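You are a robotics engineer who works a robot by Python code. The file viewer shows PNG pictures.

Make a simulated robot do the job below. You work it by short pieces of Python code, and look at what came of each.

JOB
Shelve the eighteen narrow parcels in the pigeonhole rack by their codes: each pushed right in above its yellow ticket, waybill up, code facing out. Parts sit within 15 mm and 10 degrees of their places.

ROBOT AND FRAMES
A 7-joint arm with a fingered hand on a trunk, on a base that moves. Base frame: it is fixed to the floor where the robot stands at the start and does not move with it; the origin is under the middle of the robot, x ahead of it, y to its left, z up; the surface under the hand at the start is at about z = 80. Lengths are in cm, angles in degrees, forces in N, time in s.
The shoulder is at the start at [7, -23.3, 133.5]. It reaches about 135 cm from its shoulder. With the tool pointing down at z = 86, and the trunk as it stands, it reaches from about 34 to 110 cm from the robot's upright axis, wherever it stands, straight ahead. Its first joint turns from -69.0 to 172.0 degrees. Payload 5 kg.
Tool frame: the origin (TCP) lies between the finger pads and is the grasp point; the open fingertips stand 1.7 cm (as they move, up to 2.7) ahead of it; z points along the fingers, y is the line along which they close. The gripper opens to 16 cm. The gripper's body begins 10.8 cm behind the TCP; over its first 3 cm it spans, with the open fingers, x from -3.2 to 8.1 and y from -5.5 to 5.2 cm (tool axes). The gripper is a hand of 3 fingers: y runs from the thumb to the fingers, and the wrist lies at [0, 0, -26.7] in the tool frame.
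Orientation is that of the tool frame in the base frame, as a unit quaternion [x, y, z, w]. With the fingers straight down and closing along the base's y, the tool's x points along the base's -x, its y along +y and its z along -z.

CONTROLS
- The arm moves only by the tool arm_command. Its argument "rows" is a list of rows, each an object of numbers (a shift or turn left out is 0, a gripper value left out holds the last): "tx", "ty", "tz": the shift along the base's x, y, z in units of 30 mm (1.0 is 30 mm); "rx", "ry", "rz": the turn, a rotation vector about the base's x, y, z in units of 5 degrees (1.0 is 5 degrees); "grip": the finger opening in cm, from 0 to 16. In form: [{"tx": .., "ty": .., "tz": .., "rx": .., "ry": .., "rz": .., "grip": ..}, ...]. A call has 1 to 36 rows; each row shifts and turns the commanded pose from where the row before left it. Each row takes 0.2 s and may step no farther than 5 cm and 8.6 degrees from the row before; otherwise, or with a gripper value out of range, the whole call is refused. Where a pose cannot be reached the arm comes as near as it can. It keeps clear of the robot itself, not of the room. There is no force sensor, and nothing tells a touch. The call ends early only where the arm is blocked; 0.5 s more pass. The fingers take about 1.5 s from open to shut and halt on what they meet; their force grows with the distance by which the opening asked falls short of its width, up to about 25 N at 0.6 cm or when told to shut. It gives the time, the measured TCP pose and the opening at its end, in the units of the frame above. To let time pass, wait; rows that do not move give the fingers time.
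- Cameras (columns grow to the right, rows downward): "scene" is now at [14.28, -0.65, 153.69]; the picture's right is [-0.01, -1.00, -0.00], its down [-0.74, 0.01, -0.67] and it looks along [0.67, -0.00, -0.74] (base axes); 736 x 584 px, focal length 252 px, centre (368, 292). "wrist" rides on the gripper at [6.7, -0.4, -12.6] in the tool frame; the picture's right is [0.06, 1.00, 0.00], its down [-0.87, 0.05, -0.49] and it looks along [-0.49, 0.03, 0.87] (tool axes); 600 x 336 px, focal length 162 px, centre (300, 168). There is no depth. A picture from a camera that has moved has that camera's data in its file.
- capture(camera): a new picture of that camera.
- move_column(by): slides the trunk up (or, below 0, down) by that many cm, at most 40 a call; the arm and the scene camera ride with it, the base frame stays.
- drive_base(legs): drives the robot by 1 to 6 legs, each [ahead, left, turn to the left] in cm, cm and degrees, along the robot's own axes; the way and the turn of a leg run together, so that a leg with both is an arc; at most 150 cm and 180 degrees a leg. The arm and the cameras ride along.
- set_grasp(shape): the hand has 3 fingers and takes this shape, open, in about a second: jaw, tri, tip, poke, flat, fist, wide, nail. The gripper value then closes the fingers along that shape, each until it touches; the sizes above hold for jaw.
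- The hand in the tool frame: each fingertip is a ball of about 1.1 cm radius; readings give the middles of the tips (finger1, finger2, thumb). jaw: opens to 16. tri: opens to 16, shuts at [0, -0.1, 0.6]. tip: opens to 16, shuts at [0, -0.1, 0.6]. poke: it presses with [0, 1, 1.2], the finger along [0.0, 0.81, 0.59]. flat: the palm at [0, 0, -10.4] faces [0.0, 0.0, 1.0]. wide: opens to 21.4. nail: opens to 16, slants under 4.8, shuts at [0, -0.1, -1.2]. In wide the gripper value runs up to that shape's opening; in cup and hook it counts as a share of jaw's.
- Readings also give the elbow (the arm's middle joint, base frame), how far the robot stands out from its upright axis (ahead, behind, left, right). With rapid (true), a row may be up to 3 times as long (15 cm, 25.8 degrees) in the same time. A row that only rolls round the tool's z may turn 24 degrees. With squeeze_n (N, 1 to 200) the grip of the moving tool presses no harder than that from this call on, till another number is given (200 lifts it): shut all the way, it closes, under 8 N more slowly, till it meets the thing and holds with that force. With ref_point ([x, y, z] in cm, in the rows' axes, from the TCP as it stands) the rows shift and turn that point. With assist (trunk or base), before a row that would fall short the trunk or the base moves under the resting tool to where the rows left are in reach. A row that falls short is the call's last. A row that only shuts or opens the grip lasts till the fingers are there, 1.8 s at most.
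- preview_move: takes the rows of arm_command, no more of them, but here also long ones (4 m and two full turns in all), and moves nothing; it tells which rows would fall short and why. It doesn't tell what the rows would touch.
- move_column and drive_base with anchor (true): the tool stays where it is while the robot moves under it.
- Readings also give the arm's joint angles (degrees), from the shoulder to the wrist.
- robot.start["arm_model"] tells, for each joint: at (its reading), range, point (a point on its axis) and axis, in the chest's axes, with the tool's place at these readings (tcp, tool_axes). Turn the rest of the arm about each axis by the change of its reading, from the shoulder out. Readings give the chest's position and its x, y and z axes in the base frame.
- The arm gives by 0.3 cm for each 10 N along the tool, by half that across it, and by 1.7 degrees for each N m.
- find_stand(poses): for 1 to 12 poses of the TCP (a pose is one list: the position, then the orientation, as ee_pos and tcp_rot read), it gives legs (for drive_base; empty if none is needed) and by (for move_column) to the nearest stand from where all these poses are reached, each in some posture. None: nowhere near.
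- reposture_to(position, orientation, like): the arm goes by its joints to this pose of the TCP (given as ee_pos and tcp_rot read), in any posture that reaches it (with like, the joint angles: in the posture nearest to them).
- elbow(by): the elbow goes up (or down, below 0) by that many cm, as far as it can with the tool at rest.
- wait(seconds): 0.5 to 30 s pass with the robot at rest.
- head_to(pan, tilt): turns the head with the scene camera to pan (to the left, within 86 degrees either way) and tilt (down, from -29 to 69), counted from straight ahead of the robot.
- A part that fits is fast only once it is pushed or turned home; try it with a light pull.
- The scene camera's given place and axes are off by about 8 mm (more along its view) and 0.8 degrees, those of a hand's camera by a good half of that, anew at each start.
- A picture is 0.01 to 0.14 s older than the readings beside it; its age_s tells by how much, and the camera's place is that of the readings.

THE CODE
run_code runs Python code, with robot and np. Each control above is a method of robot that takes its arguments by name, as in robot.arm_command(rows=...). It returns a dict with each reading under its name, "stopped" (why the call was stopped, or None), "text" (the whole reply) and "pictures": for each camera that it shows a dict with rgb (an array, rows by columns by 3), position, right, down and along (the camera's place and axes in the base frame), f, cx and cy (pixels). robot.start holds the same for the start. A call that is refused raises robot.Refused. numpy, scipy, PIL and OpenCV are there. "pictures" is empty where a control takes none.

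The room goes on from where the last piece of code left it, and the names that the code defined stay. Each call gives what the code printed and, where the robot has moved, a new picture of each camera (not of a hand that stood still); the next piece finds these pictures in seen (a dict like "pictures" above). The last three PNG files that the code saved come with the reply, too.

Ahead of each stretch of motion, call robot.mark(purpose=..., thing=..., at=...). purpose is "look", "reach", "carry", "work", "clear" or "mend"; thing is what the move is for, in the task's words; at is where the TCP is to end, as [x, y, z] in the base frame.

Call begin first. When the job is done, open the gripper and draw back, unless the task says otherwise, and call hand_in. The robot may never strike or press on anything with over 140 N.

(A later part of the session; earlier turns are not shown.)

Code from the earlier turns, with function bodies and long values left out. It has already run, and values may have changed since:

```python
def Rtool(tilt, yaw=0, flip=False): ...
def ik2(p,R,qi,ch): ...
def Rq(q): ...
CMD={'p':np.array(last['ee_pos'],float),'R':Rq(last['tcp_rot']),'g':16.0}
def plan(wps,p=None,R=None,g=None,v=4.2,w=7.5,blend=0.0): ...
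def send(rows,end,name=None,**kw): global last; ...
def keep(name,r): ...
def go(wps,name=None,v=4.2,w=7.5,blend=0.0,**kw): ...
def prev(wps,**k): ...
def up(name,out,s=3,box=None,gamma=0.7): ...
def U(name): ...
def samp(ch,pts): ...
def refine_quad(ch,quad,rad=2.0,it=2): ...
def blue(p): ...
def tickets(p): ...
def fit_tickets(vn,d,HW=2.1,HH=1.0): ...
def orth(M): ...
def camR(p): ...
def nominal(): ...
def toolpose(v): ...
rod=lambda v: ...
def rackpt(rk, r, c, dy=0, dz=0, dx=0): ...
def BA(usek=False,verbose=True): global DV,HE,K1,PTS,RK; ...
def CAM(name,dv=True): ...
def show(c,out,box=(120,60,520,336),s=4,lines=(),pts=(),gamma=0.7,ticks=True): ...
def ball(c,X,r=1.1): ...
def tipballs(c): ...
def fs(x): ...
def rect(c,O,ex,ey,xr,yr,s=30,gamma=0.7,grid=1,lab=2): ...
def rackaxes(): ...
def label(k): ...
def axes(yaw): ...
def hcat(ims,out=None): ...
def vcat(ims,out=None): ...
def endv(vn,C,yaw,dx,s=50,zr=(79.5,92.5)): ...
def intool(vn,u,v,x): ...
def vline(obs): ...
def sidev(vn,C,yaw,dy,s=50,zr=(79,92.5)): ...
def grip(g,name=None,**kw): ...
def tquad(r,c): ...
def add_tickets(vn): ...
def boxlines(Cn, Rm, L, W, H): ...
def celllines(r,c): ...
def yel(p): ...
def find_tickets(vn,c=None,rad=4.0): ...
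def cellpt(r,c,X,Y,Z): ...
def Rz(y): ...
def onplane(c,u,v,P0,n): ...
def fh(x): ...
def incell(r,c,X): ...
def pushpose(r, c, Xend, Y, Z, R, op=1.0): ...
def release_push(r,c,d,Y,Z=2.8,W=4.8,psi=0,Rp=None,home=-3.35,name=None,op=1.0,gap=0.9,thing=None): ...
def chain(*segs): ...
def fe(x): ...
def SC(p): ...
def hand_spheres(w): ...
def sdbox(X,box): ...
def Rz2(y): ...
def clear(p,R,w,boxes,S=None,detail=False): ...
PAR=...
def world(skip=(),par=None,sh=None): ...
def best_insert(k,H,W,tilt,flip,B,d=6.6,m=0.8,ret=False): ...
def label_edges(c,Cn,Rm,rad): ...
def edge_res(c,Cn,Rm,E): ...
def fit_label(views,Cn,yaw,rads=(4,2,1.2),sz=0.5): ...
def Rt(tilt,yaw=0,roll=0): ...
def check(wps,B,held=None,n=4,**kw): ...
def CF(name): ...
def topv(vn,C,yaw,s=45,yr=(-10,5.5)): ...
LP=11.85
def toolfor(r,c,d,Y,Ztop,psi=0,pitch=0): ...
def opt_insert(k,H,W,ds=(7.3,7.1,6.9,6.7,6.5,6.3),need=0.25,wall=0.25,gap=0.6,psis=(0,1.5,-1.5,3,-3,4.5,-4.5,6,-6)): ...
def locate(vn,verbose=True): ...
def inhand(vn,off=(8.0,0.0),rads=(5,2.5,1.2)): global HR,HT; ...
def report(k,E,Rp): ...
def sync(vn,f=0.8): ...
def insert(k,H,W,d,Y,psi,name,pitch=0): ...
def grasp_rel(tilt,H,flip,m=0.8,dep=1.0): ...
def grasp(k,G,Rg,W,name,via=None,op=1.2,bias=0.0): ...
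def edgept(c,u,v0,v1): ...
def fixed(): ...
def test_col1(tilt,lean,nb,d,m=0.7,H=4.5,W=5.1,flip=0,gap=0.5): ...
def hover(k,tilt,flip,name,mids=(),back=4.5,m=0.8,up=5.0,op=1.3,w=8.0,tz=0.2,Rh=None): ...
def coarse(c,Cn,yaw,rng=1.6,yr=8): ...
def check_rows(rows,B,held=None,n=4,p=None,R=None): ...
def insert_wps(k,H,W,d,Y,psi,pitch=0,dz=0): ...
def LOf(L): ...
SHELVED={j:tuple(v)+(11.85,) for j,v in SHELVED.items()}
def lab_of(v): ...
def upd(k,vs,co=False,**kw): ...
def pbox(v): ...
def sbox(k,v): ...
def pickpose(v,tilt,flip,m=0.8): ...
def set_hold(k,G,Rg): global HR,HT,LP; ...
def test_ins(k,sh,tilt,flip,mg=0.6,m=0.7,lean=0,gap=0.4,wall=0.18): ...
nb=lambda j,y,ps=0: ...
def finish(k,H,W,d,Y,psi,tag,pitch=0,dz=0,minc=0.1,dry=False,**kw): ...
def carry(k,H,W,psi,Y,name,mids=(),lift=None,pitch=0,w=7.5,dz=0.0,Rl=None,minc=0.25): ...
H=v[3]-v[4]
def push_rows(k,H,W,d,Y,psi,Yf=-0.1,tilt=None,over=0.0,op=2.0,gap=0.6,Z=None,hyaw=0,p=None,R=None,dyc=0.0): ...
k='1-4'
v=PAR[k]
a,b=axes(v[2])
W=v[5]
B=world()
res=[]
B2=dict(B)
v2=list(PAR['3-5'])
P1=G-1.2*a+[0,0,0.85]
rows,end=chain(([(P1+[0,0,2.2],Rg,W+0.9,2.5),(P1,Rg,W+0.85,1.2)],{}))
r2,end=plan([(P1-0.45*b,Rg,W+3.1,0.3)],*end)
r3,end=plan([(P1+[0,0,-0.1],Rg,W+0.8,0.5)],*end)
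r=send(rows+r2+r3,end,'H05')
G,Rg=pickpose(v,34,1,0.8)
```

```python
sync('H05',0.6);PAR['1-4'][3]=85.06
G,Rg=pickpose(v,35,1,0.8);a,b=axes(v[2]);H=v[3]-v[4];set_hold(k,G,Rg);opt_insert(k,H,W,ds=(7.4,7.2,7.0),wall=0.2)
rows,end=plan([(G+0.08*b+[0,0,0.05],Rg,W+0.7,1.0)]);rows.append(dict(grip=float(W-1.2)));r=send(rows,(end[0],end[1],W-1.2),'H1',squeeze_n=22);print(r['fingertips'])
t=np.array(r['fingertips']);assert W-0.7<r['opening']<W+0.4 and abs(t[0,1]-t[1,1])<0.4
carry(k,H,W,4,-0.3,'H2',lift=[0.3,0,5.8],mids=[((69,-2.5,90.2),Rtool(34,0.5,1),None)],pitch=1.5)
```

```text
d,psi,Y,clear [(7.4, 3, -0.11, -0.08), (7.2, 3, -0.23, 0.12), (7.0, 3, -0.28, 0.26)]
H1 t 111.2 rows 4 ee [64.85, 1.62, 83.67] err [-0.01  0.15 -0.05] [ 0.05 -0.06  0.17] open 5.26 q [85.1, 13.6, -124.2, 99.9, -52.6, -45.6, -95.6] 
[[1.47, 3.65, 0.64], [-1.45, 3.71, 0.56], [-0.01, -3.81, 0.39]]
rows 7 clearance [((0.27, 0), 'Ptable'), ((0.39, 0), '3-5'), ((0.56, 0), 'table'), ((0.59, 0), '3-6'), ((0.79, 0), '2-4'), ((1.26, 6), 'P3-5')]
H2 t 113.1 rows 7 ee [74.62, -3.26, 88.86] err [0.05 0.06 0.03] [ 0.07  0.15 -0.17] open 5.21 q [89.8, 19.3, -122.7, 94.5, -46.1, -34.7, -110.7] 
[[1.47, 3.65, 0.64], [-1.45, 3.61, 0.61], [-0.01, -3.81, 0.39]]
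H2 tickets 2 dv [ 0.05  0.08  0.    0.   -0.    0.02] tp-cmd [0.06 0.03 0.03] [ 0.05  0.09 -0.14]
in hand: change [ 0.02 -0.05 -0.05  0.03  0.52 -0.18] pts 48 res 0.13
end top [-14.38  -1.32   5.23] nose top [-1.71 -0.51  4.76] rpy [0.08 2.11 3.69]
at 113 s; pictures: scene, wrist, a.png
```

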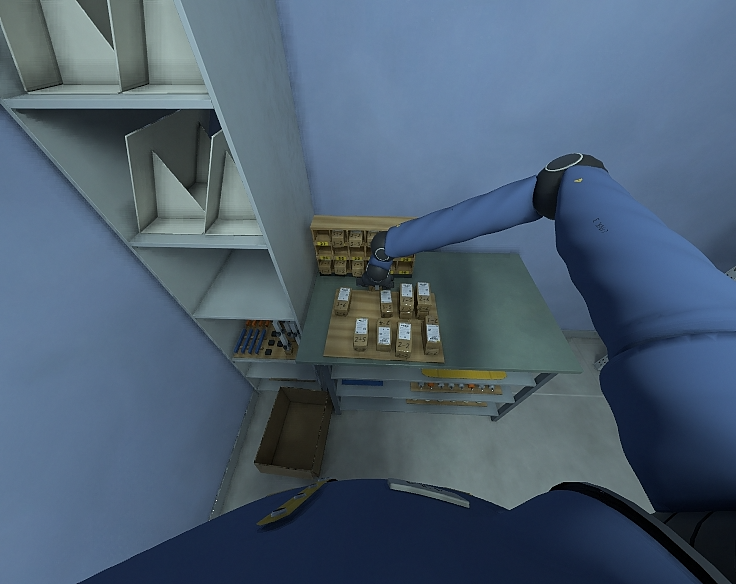

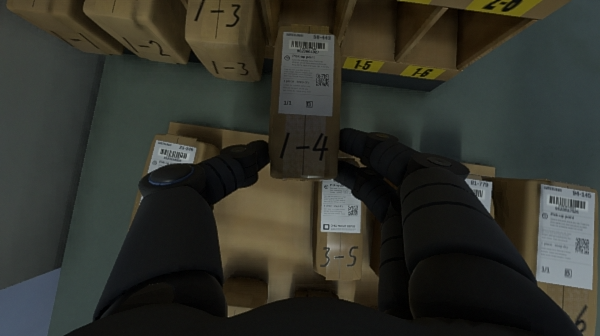

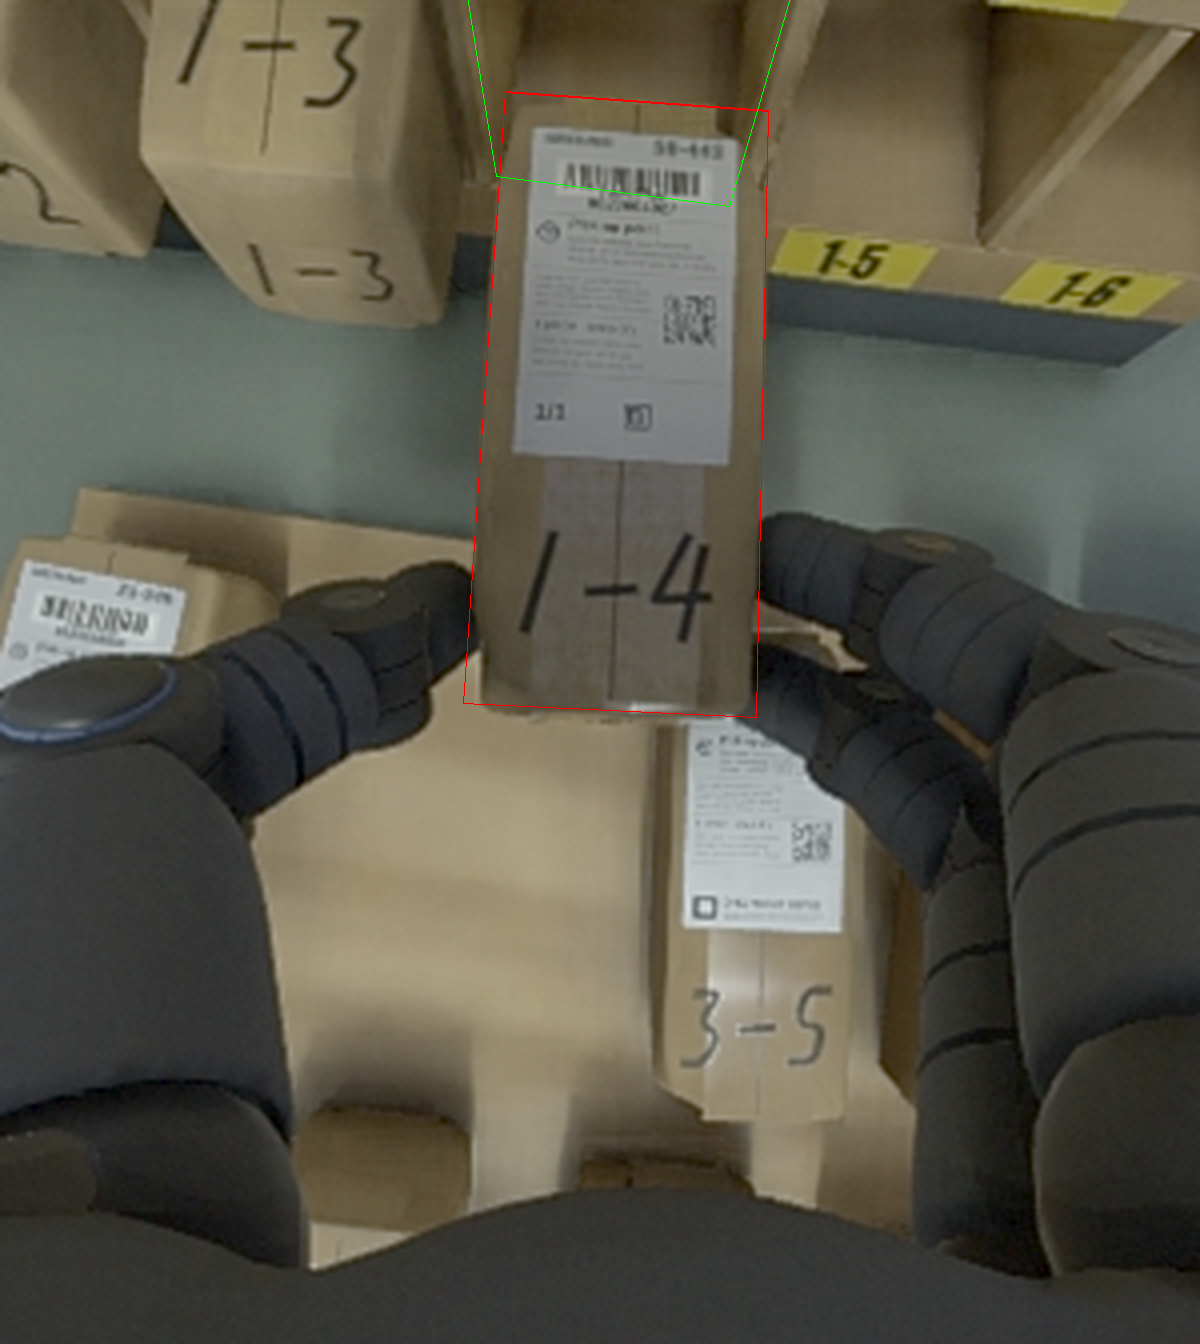

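```python
PF=0.0
def insert_wps(k,H,W,d,Y,psi,pitch=0,dz=0):
    r,c=int(k[0]),int(k[2]);up=min(0.75,(6.0-H)/2)
    return [(*toolfor(r,c,-0.3,Y,H+up+dz,psi,pitch),None,2.0),(*toolfor(r,c,d-1.6,Y,H+up*0.7,psi,PF*0.7),None,2.2),(*toolfor(r,c,d,Y,H+0.05,psi,PF),None,1.2)]
PF=-2.5
finish(k,H,W,7.15,-0.28,3.5,'H',pitch=1.5,Yf=0.35);PF=0.0
```

```text
rows 6 clearance [((-4.48, 3), 'Prack'), ((0.53, 5), 's1-3'), ((0.85, 5), 's3-4'), ((0.97, 1), 'P3-5'), ((1.12, 5), 'rack'), ((1.39, 1), '3-5')]
rows 11 clearance [((0.21, 0), 's1-3'), ((0.85, 0), 's3-4'), ((1.1, 0), 'rack'), ((1.49, 5), '3-5'), ((2.93, 3), '1-5'), ((3.85, 6), 'table')]
H3 t 114.7 rows 6 ee [83.45, -3.03, 87.63] err [-0.15 -0.06  0.04] [ 0.03 -0.05  0.26] open 5.21 q [87.8, 16.4, -123.8, 82.9, -38.5, -32.9, -118.7] 
H3 tickets 4 dv [-0.03  0.04 -0.07 -0.04 -0.01  0.1 ] tp-cmd [-0.15 -0.01 -0.05] [-0.13 -0.03  0.3 ]
end top [-5.68 -0.65  3.77] nose top [6.98 0.2  4.33] rpy [-0.13 -2.53  3.81]
H4 t 118.2 rows 11 ee [80.28, 0.06, 87.36] err [-0.44  0.05  0.05] [ 0.14 -0.03  0.1 ] open 2.0 q [86.2, 14.1, -121.8, 85.2, -43.9, -39.6, -110.7] 
[[1.51, 1.81, 0.43], [-1.49, 2.13, 0.66], [-0.05, -2.09, 0.48]]
H4 tickets 5 dv [ 0.01  0.05 -0.05 -0.05 -0.01  0.14] tp-cmd [-0.42  0.   -0.02] [0.04 0.01 0.26]
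at 118 s; pictures: scene, wrist, a.png, b.png
```

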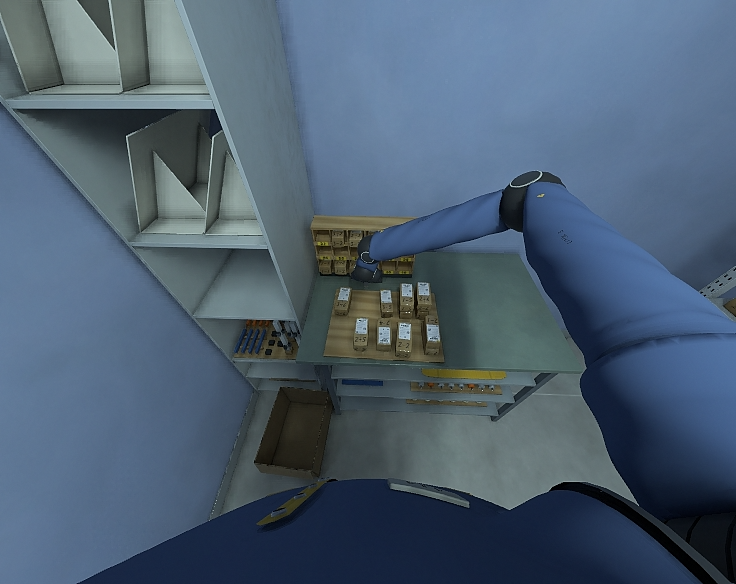

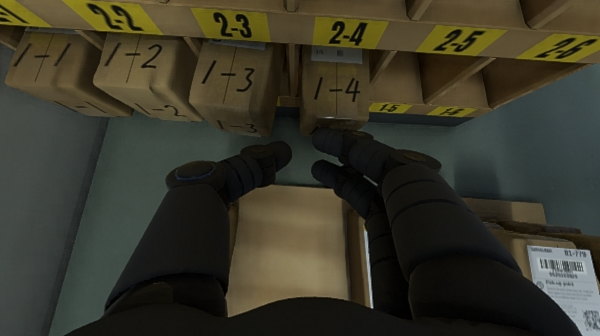

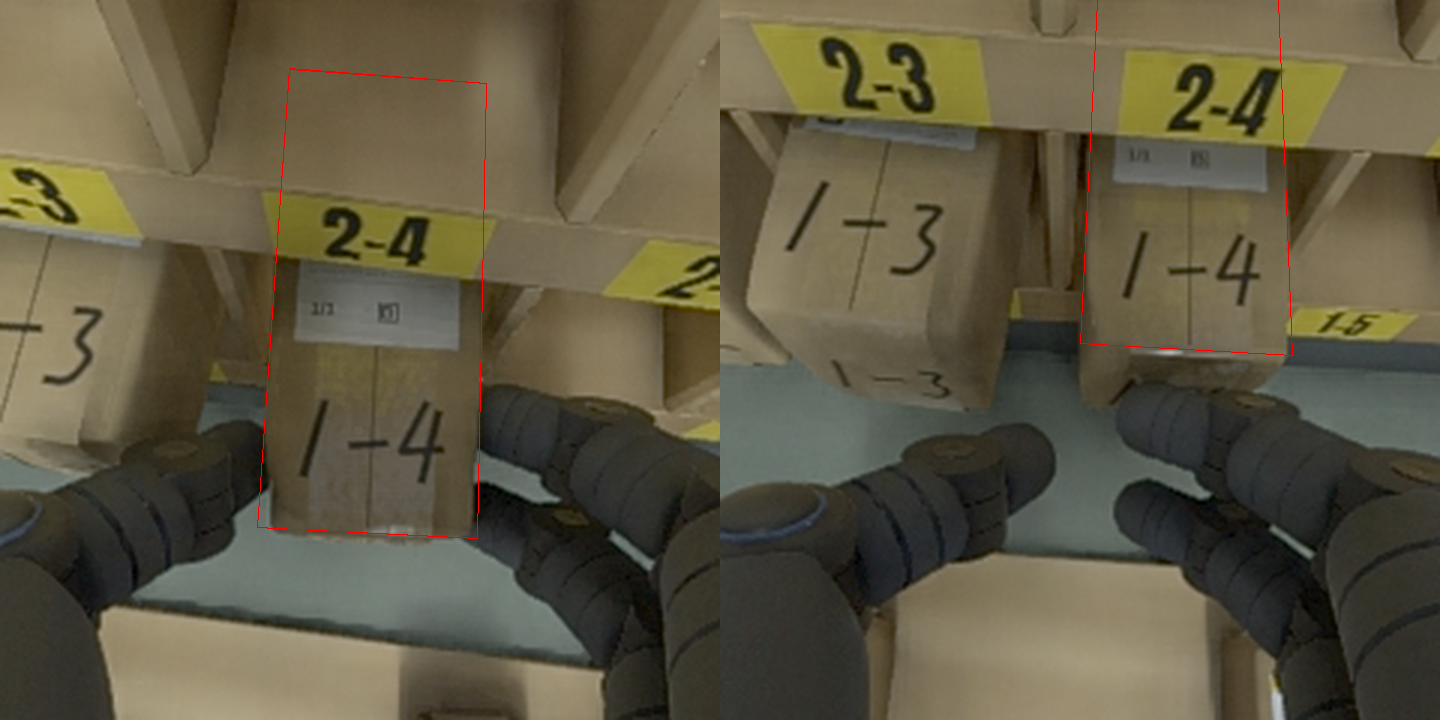

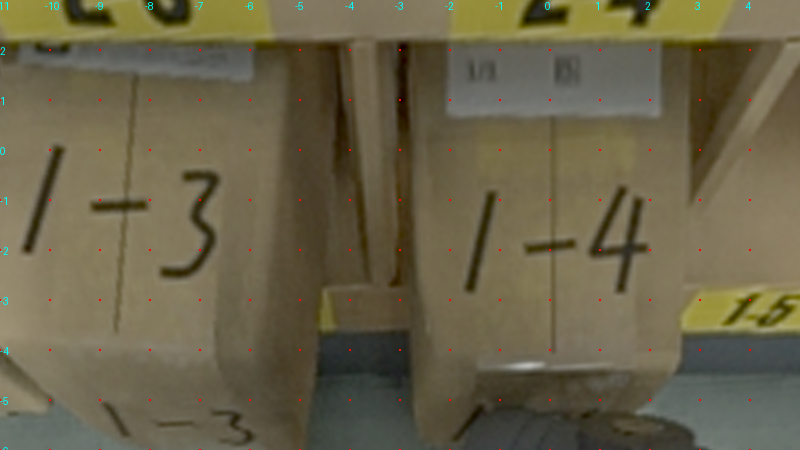

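```python
SHELVED['1-4']=(-0.1,0,H,W,LP)
k='2-1';v=PAR[k];print(v)
for t in (28,32,35):
    G,Rg=pickpose(v,t,1);print(t,G,clear(G,Rg,v[5]+1.2,world(skip=(k,)),detail=True))
hover(k,32,1,'I0',back=0,mids=[(CMD['p']+[-4.5,0,6],Rt(34,RK[3],-168),2.5),((68,-9,99),Rt(8,-3,-100),4.5),((60,-20,98),Rt(-20,-5,-30),5.5)],w=8.2)
```

```text
[51.774748080038655, -23.892503897910398, 174.3844911777589, 89.26158296645357, 85.0, 4.85, 11.8]
28 [ 55.8  -24.29  88.06] [(0.85, '1-6', 17), (1.58, '1-5', 26), (1.6, '2-6', 27), (1.91, '2-2', 19)]
32 [ 55.88 -24.3   87.95] [(0.67, '1-6', 17), (1.08, '2-6', 29), (1.11, '1-5', 26), (1.83, '2-2', 19)]
35 [ 55.95 -24.3   87.87] [(0.54, '1-6', 17), (0.64, '2-6', 29), (0.77, '1-5', 26), (1.77, '2-2', 19)]
rows 26 clearance [((0.29, 0), 's1-4'), ((1.34, 0), 's1-3'), ((2.02, 25), '2-1'), ((2.45, 25), '2-6'), ((3.03, 0), '3-5'), ((3.04, 25), '1-5')]
I0 t 123.9 rows 26 ee [57.29, -24.5, 92.96] err [-0.09 -0.06  0.01] [ 0.06  0.08 -0.01] open 6.07 q [94.9, 26.9, -127.4, 79.7, -75.0, 36.8, 52.2] 
I0 tickets 0 dv [0. 0. 0. 0. 0. 0.] tp-cmd [ 0.   -0.02  0.03] [ 0.13  0.09 -0.03]
2-1 label [ 49.69 -23.53  89.21 174.31] pts [46] med res [0.1]
at 124 s; pictures: scene, wrist, a.png
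```

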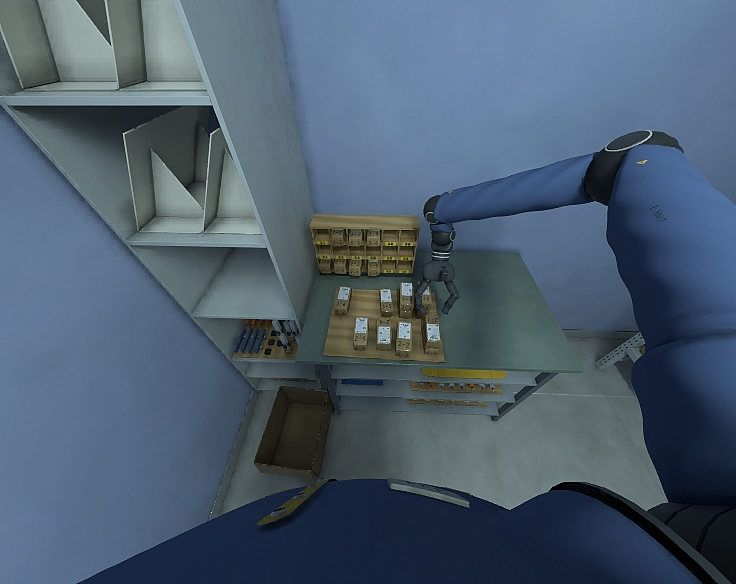

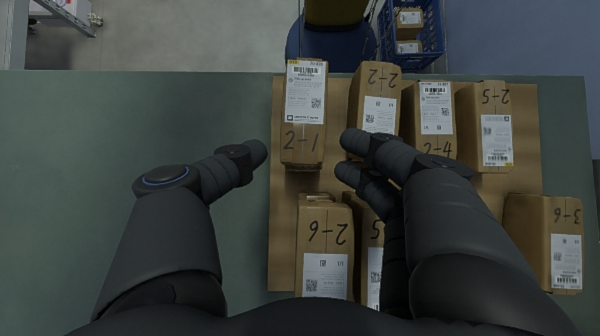

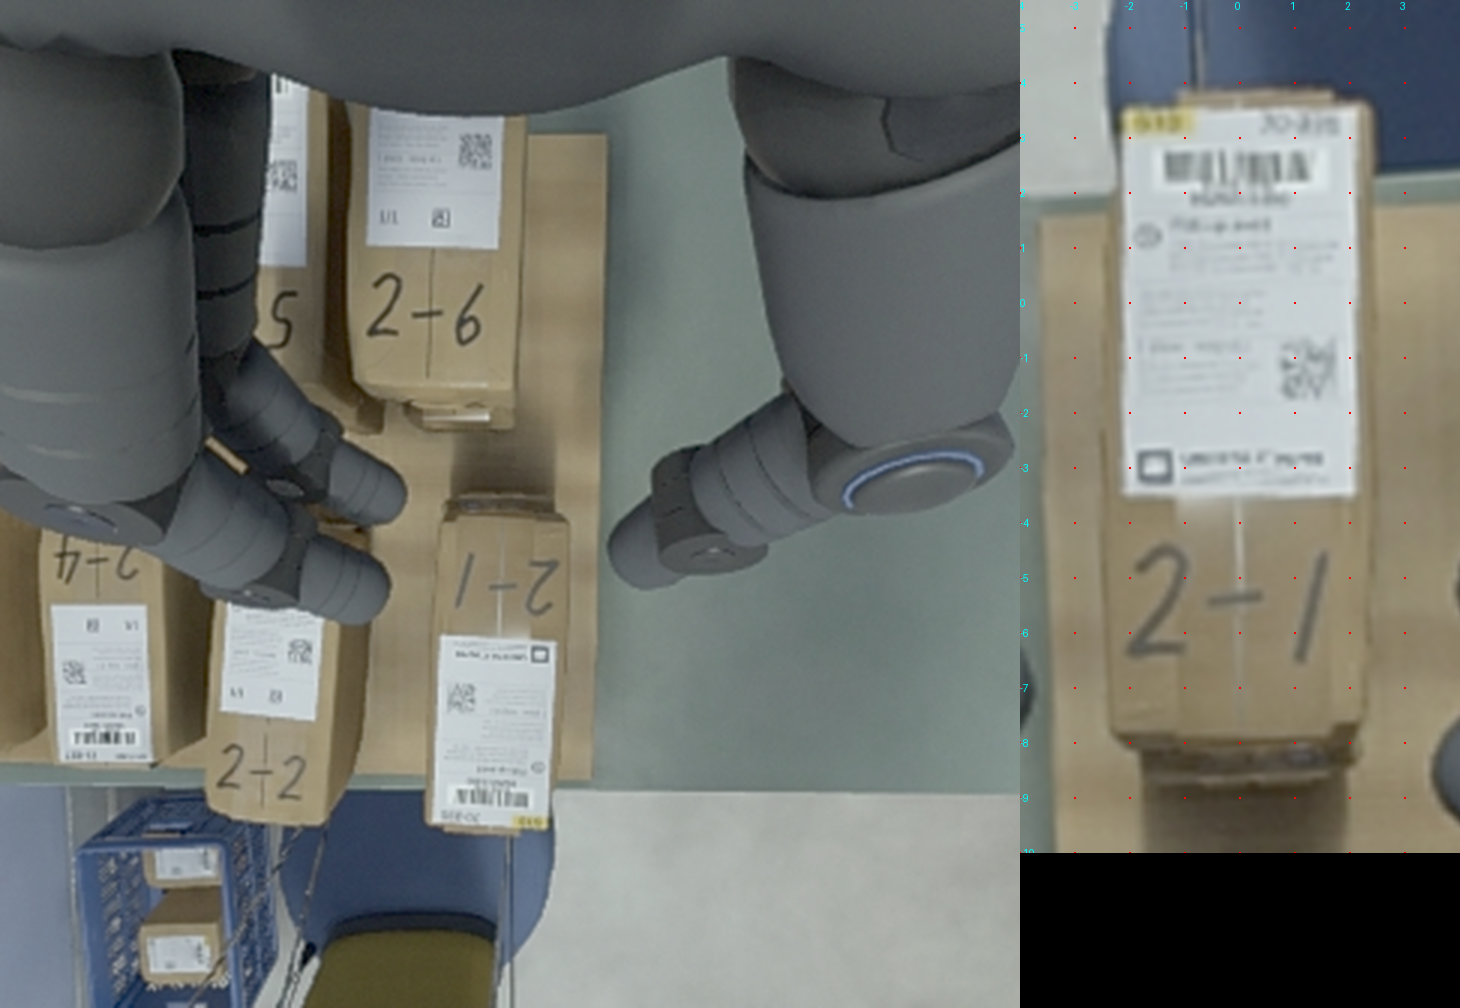

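```python
v[5]=4.8;W=v[5];H=v[3]-v[4];yw=v[2]-180
C=np.array(v[:2]+[v[3]])
hcat([sidev(vn,C,yw,2.4,s=42,zr=(80,92)) for vn in ['E0','F1']],'b.png')
G,Rg=pickpose(v,33,1,m=0.8);set_hold(k,G,Rg);opt_insert(k,H,W,ds=(7.1,6.9,6.7),need=0.9)
r=grasp(k,G,Rg,W,'I1',via=np.array([0.3,0,2.2]))
carry(k,H,W,5,-0.5,'I2',lift=[-0.5,0,6],Rl=Rt(-29,yw,-3),mids=[((58,-17,98),Rt(-14,-4,-45),None),((62,-6,100),Rt(2,-3,-90),None),((67,9,99),Rt(20,-1,-150),None),((71,16.5,97.5),Rt(31,2,-177),None)],w=8.2)
```

```text
d,psi,Y,clear [(7.1, -1.5, -0.44, -0.23), (6.9, -1.5, -0.45, -0.08), (6.7, 0, -0.63, 0.0)]
I1 t 125.9 rows 5 ee [55.82, -24.12, 87.85] err [ 0.01  0.02 -0.02] [0.26 0.01 0.12] open 4.74 q [90.7, 26.3, -127.3, 78.1, -73.3, 35.1, 52.2] 
[[1.48, 3.3, 0.66], [-1.5, 3.26, 0.57], [-0.04, -3.54, 0.39]]
rows 29 clearance [((0.19, 0), 'P1-6'), ((0.8, 0), '1-6'), ((1.11, 0), '2-6'), ((1.24, 0), '1-5'), ((1.59, 28), 'panel'), ((1.63, 28), 'Prack')]
I2 t 132.2 rows 29 ee [76.51, 18.18, 96.63] err [ 0.02  0.03 -0.1 ] [ 0.15  0.12 -0.2 ] open 4.71 q [98.9, -3.5, -126.1, 82.9, -51.7, -19.9, -94.9] 
[[1.48, 3.3, 0.66], [-1.5, 3.26, 0.57], [-0.04, -3.54, 0.39]]
I2 tickets 5 dv [-0.07 -0.   -0.03 -0.03  0.    0.02] tp-cmd [-0.07  0.04 -0.09] [ 0.07  0.25 -0.14]
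in hand: change [-0.08  0.01  0.03  0.18  1.29 -0.13] pts 48 res 0.09
end top [-13.69  -1.64   5.01] nose top [-1.93 -0.67  4.69] rpy [0.26 1.54 4.74]
at 132 s; pictures: scene, wrist, b.png, a.png
```

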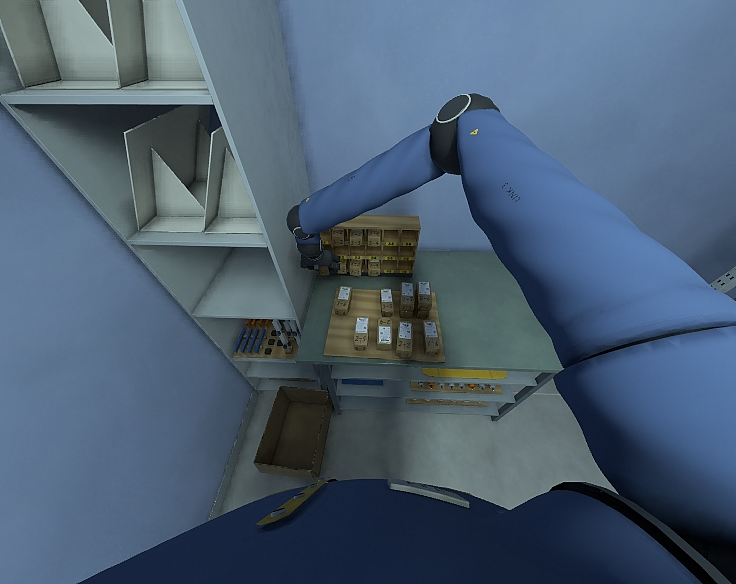

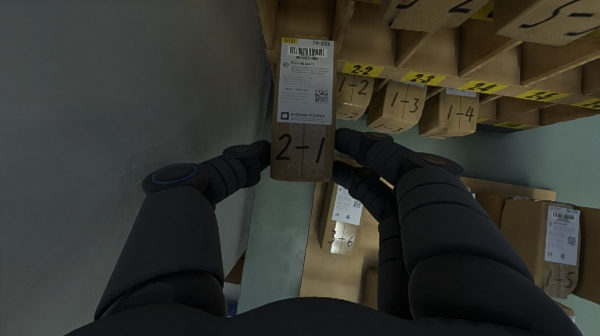

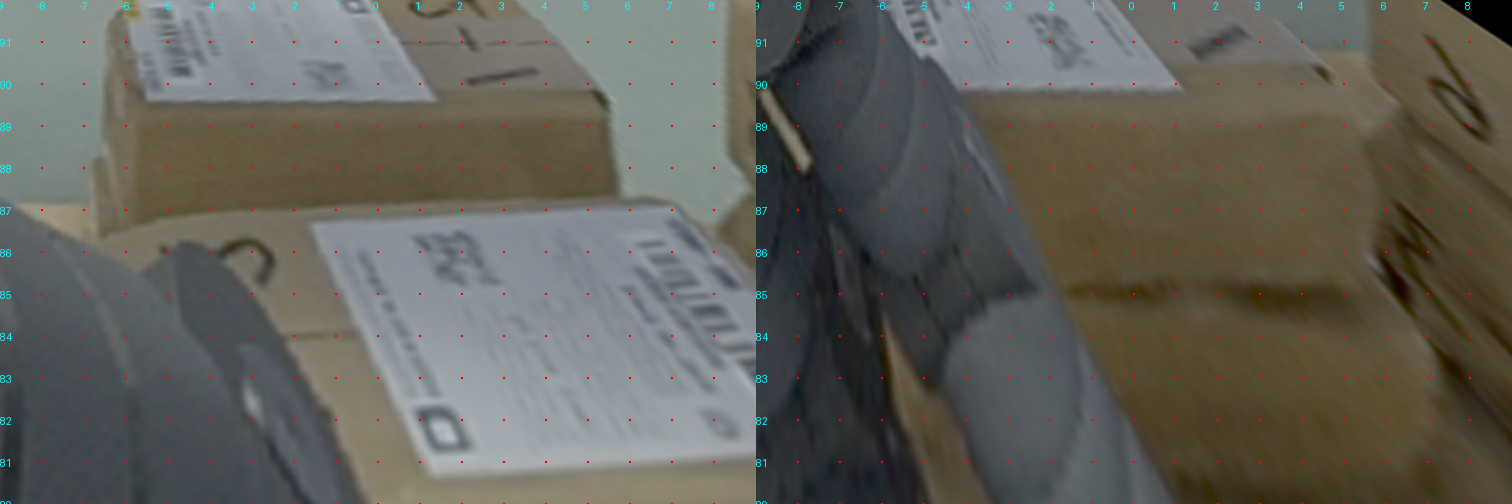

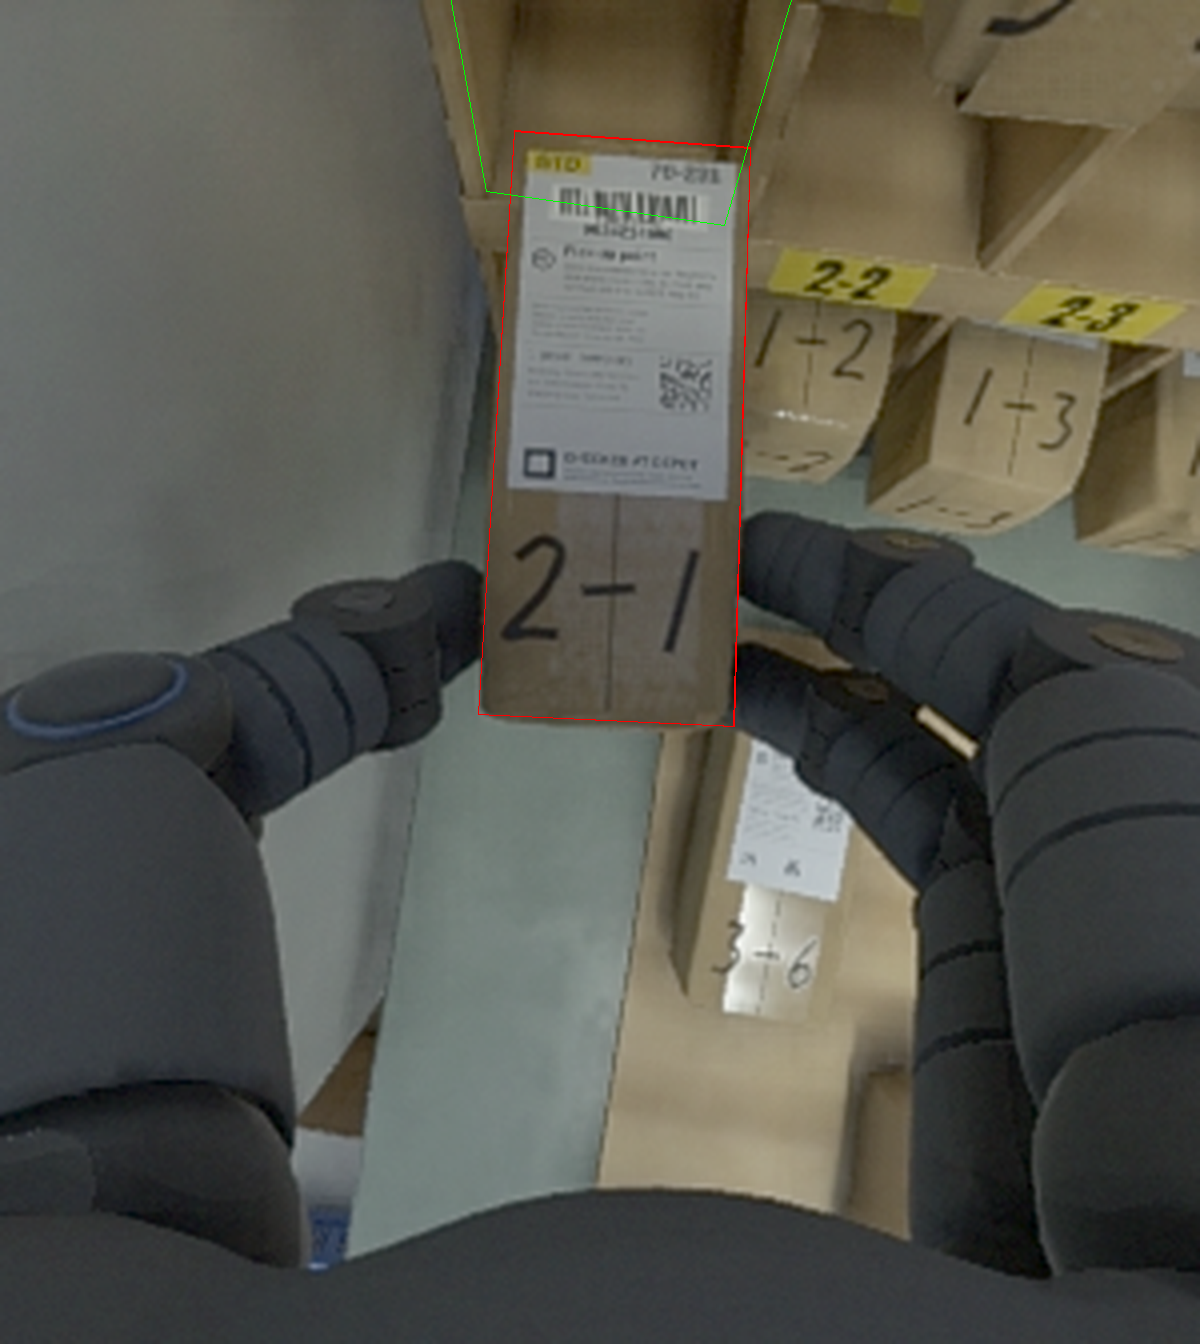

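```python
H=4.05;PAR['1-6'][3]=85.15;B=world(skip=(k,))
for pf in (0,-3,-5,-7):
    for d,psi,Y in [(6.7,3,-0.6),(6.7,4.5,-0.55),(6.5,4,-0.6)]:
        print(pf,d,psi,Y,clear(*toolfor(2,1,d,Y,H+0.05,psi,pf),W+0.5,B,detail=True))
```

```text
0 6.7 3 -0.6 [(-0.25, 's3-2', 9), (0.58, 'rack', 0), (0.6, 'panel', 44), (3.28, 's1-2', 17)]
0 6.7 4.5 -0.55 [(-0.38, 's3-2', 9), (0.48, 'rack', 0), (0.73, 'panel', 44), (3.26, 's1-2', 17)]
0 6.5 4 -0.6 [(-0.17, 's3-2', 9), (0.72, 'rack', 0), (0.73, 'panel', 44), (3.3, 's1-2', 17)]
-3 6.7 3 -0.6 [(0.03, 's3-2', 9), (0.53, 'rack', 0), (0.6, 'panel', 44), (3.05, 's1-2', 17)]
-3 6.7 4.5 -0.55 [(-0.09, 's3-2', 9), (0.43, 'rack', 0), (0.74, 'panel', 44), (3.03, 's1-2', 17)]
-3 6.5 4 -0.6 [(0.11, 's3-2', 9), (0.66, 'rack', 0), (0.74, 'panel', 44), (3.05, 's1-2', 17)]
-5 6.7 3 -0.6 [(0.22, 's3-2', 9), (0.49, 'rack', 0), (0.61, 'panel', 44), (2.9, 's1-2', 17)]
-5 6.7 4.5 -0.55 [(0.1, 's3-2', 9), (0.4, 'rack', 0), (0.75, 'panel', 44), (2.89, 's1-2', 17)]
-5 6.5 4 -0.6 [(0.3, 's3-2', 9), (0.63, 'rack', 0), (0.75, 'panel', 44), (2.9, 's1-2', 17)]
-7 6.7 3 -0.6 [(0.41, 's3-2', 9), (0.46, 'rack', 0), (0.61, 'panel', 44), (2.75, 's1-2', 17)]
-7 6.7 4.5 -0.55 [(0.29, 's3-2', 9), (0.36, 'rack', 0), (0.75, 'panel', 44), (2.74, 's1-2', 17)]
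-7 6.5 4 -0.6 [(0.49, 's3-2', 9), (0.59, 'rack', 0), (0.75, 'panel', 44), (2.74, 's1-2', 17)]
at 132 s; pictures: none, as the robot has not moved
```

```python
PF=-6;finish(k,H,W,6.6,-0.58,3.2,'I',hyaw=12,op=0.6,Yf=-0.1,dyc=-0.15,over=-0.05,tilt=42);PF=0.0
```

```text
rows 6 clearance [((-4.46, 3), 'Prack'), ((0.38, 5), 's3-2'), ((0.58, 5), 'rack'), ((0.78, 5), 'panel'), ((2.81, 5), 'Ps1-2'), ((2.83, 5), 's1-2')]
rows 12 clearance [((0.38, 0), 's3-2'), ((0.56, 0), 'rack'), ((0.6, 0), 'panel'), ((2.82, 0), 's1-2'), ((3.78, 0), 's3-3'), ((4.04, 0), 's1-1')]
I3 t 133.9 rows 6 ee [85.08, 18.5, 95.45] err [-0.06 -0.04  0.01] [-0.22 -0.42  0.  ] open 4.71 q [94.1, -5.2, -126.3, 71.3, -48.1, -25.3, -102.1] 
I3 tickets 4 dv [-0.04  0.05 -0.08 -0.05 -0.02  0.08] tp-cmd [-0.03  0.03 -0.02] [-0.26 -0.44  0.16]
end top [-5.2  -0.84  3.53] nose top [ 6.51 -0.15  4.85] rpy [-0.27 -6.44  3.38]
I4 t 137.2 rows 12 ee [82.12, 20.12, 95.26] err [-0.09 -0.07  0.02] [ 0.12 -0.1   0.12] open 0.46 q [93.5, -1.7, -124.7, 78.1, -42.6, -30.0, -110.5] 
[[1.53, 0.73, 0.37], [-1.54, 1.09, 0.54], [0.02, -0.87, 0.23]]
I4 tickets 5 dv [-0.05  0.07 -0.12  0.04  0.01  0.  ] tp-cmd [-0.16 -0.06  0.  ] [ 0.07 -0.11  0.14]
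at 137 s; pictures: scene, wrist, a.png, b.png
```

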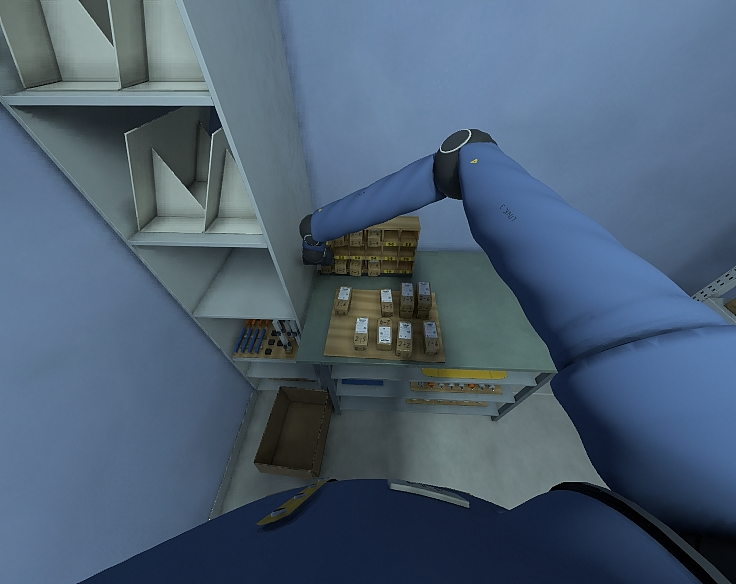

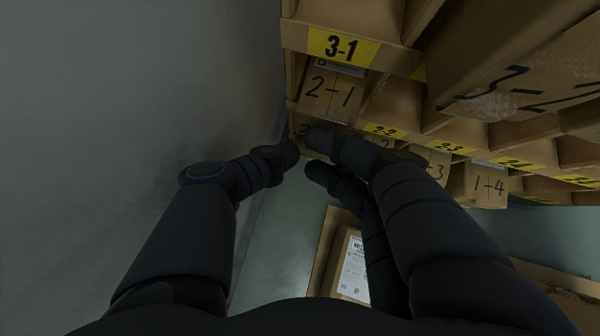

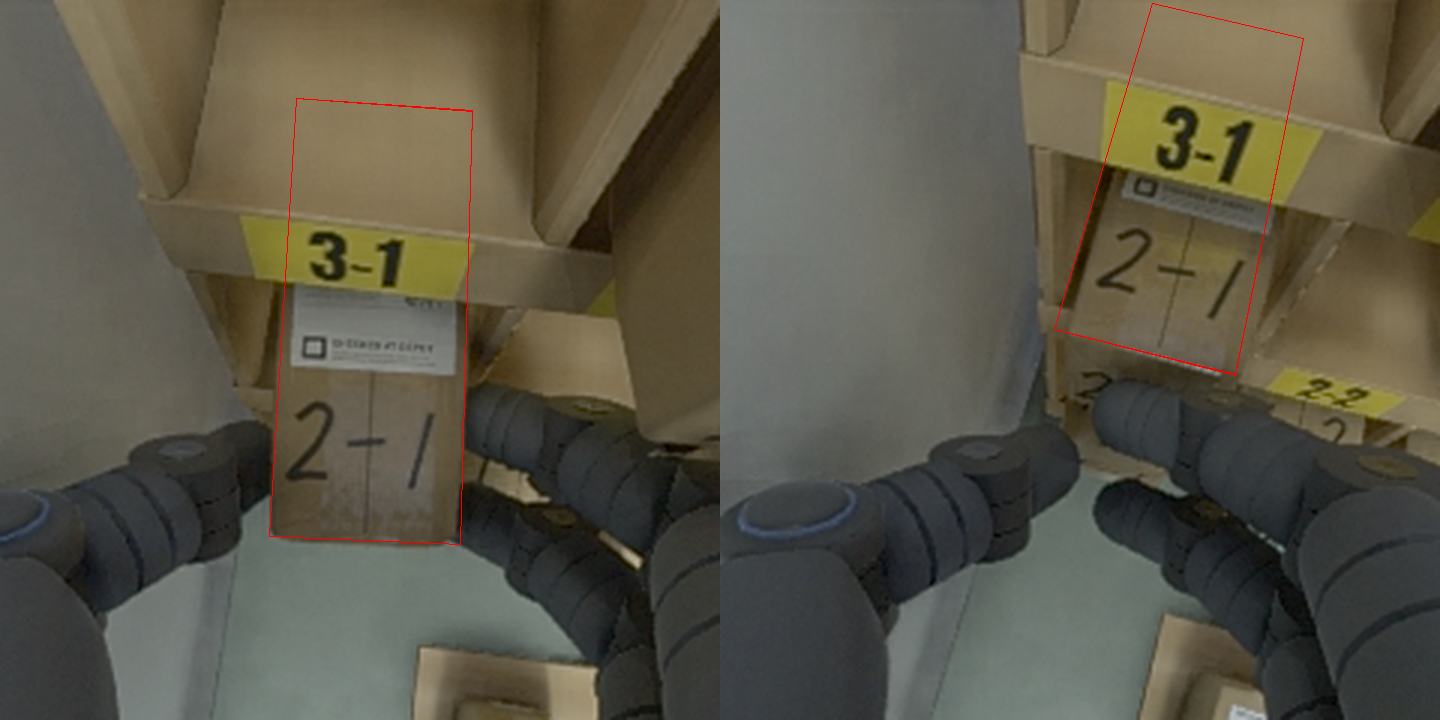

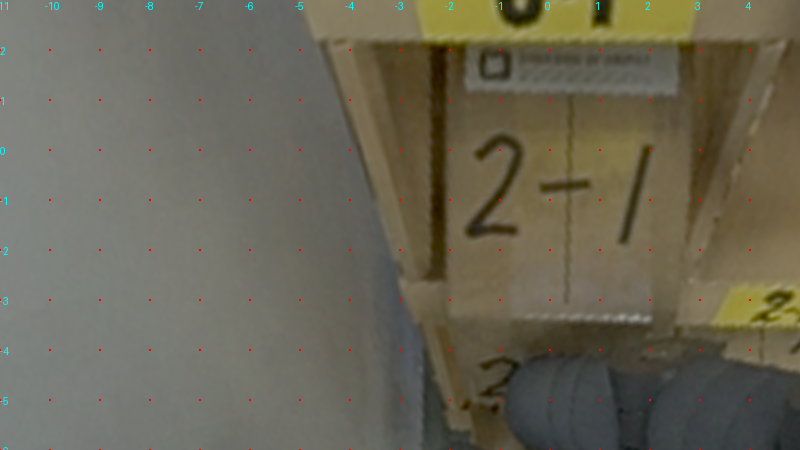

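```python
SHELVED['2-1']=(-0.35,-1,H,W,LP)
upd('1-6',[SC(seen['scene'])],co=True,sz=0.01)
k='2-6';v=PAR[k];v[4]=85.7;G,Rg=pickpose(v,42,1);a,b=axes(v[2])
hv=G-3.7*a+1.1*b+[0,0,3.5]
wps=[(CMD['p']+[-5.5,-1.5,1],None,2.0),((67,0,98),Rtool(42,0,1),6.0),((61,-16,96.5),Rg,8.5),(hv,Rg,8.8)]
check(wps,world(),blend=0.5);prev(wps,blend=0.5)
robot.mark(purpose="reach",thing="parcel 2-6",at=G.tolist())
r=go(wps,'J0',blend=0.5);locate('J0');sync('J0',0.5)
for j in ['2-6','1-5','1-6','2-2']: upd(j,['J0'],sz=0.3)
show(CF('J0'),'a.png',(130,0,470,336),3,gamma=0.6)
hcat([topv('J0',*lab_of(PAR[j]),s=48) for j in ['2-6','1-5','1-6']],'b.png')
hcat([endv(vn,*lab_of(v),-7.95,zr=(80,92)) for vn in ['A1','A2','F0','J0']],'c.png')
```

```text
1-6 label [ 53.74 -23.64  85.15  -2.06] pts [44] med res [0.16]
rows 14 clearance [((0.41, 0), 's2-1'), ((1.1, 0), 'panel'), ((1.84, 13), '1-5'), ((2.03, 13), '2-6'), ((2.74, 0), 's3-2'), ((3.84, 0), 'rack')]
14 every row is in reach
fingertips at the last pose, as now bent (base frame): [[61.5, -22.2, 93.4], [59.3, -22.2, 91.3], [60.5, -19.6, 92.5]]
J0 t 140.7 rows 14 ee [60.05, -20.86, 92.69] err [-0.08  0.08  0.01] [-0.25 -0.23  0.1 ] open 8.56 q [90.8, 39.8, -125.7, 121.1, -48.1, -58.6, -105.6] 
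J0 tickets 2 dv [-0.05  0.08 -0.05  0.    0.03  0.04] tp-cmd [-0.05 -0.01 -0.02] [-0.29 -0.17  0.14]
2-6 label [ 70.06 -22.98  90.73  -5.47] pts [40] med res [0.04]
1-5 label [ 70.33 -16.27  89.76  -4.75] pts [45] med res [0.09]
1-6 label [ 53.78 -23.88  85.13  -2.07] pts [45] med res [0.09]
2-2 label [ 52.71 -13.97  86.07  -8.43] pts [45] med res [0.07]
at 141 s; pictures: scene, wrist, a.png, b.png, c.png
```

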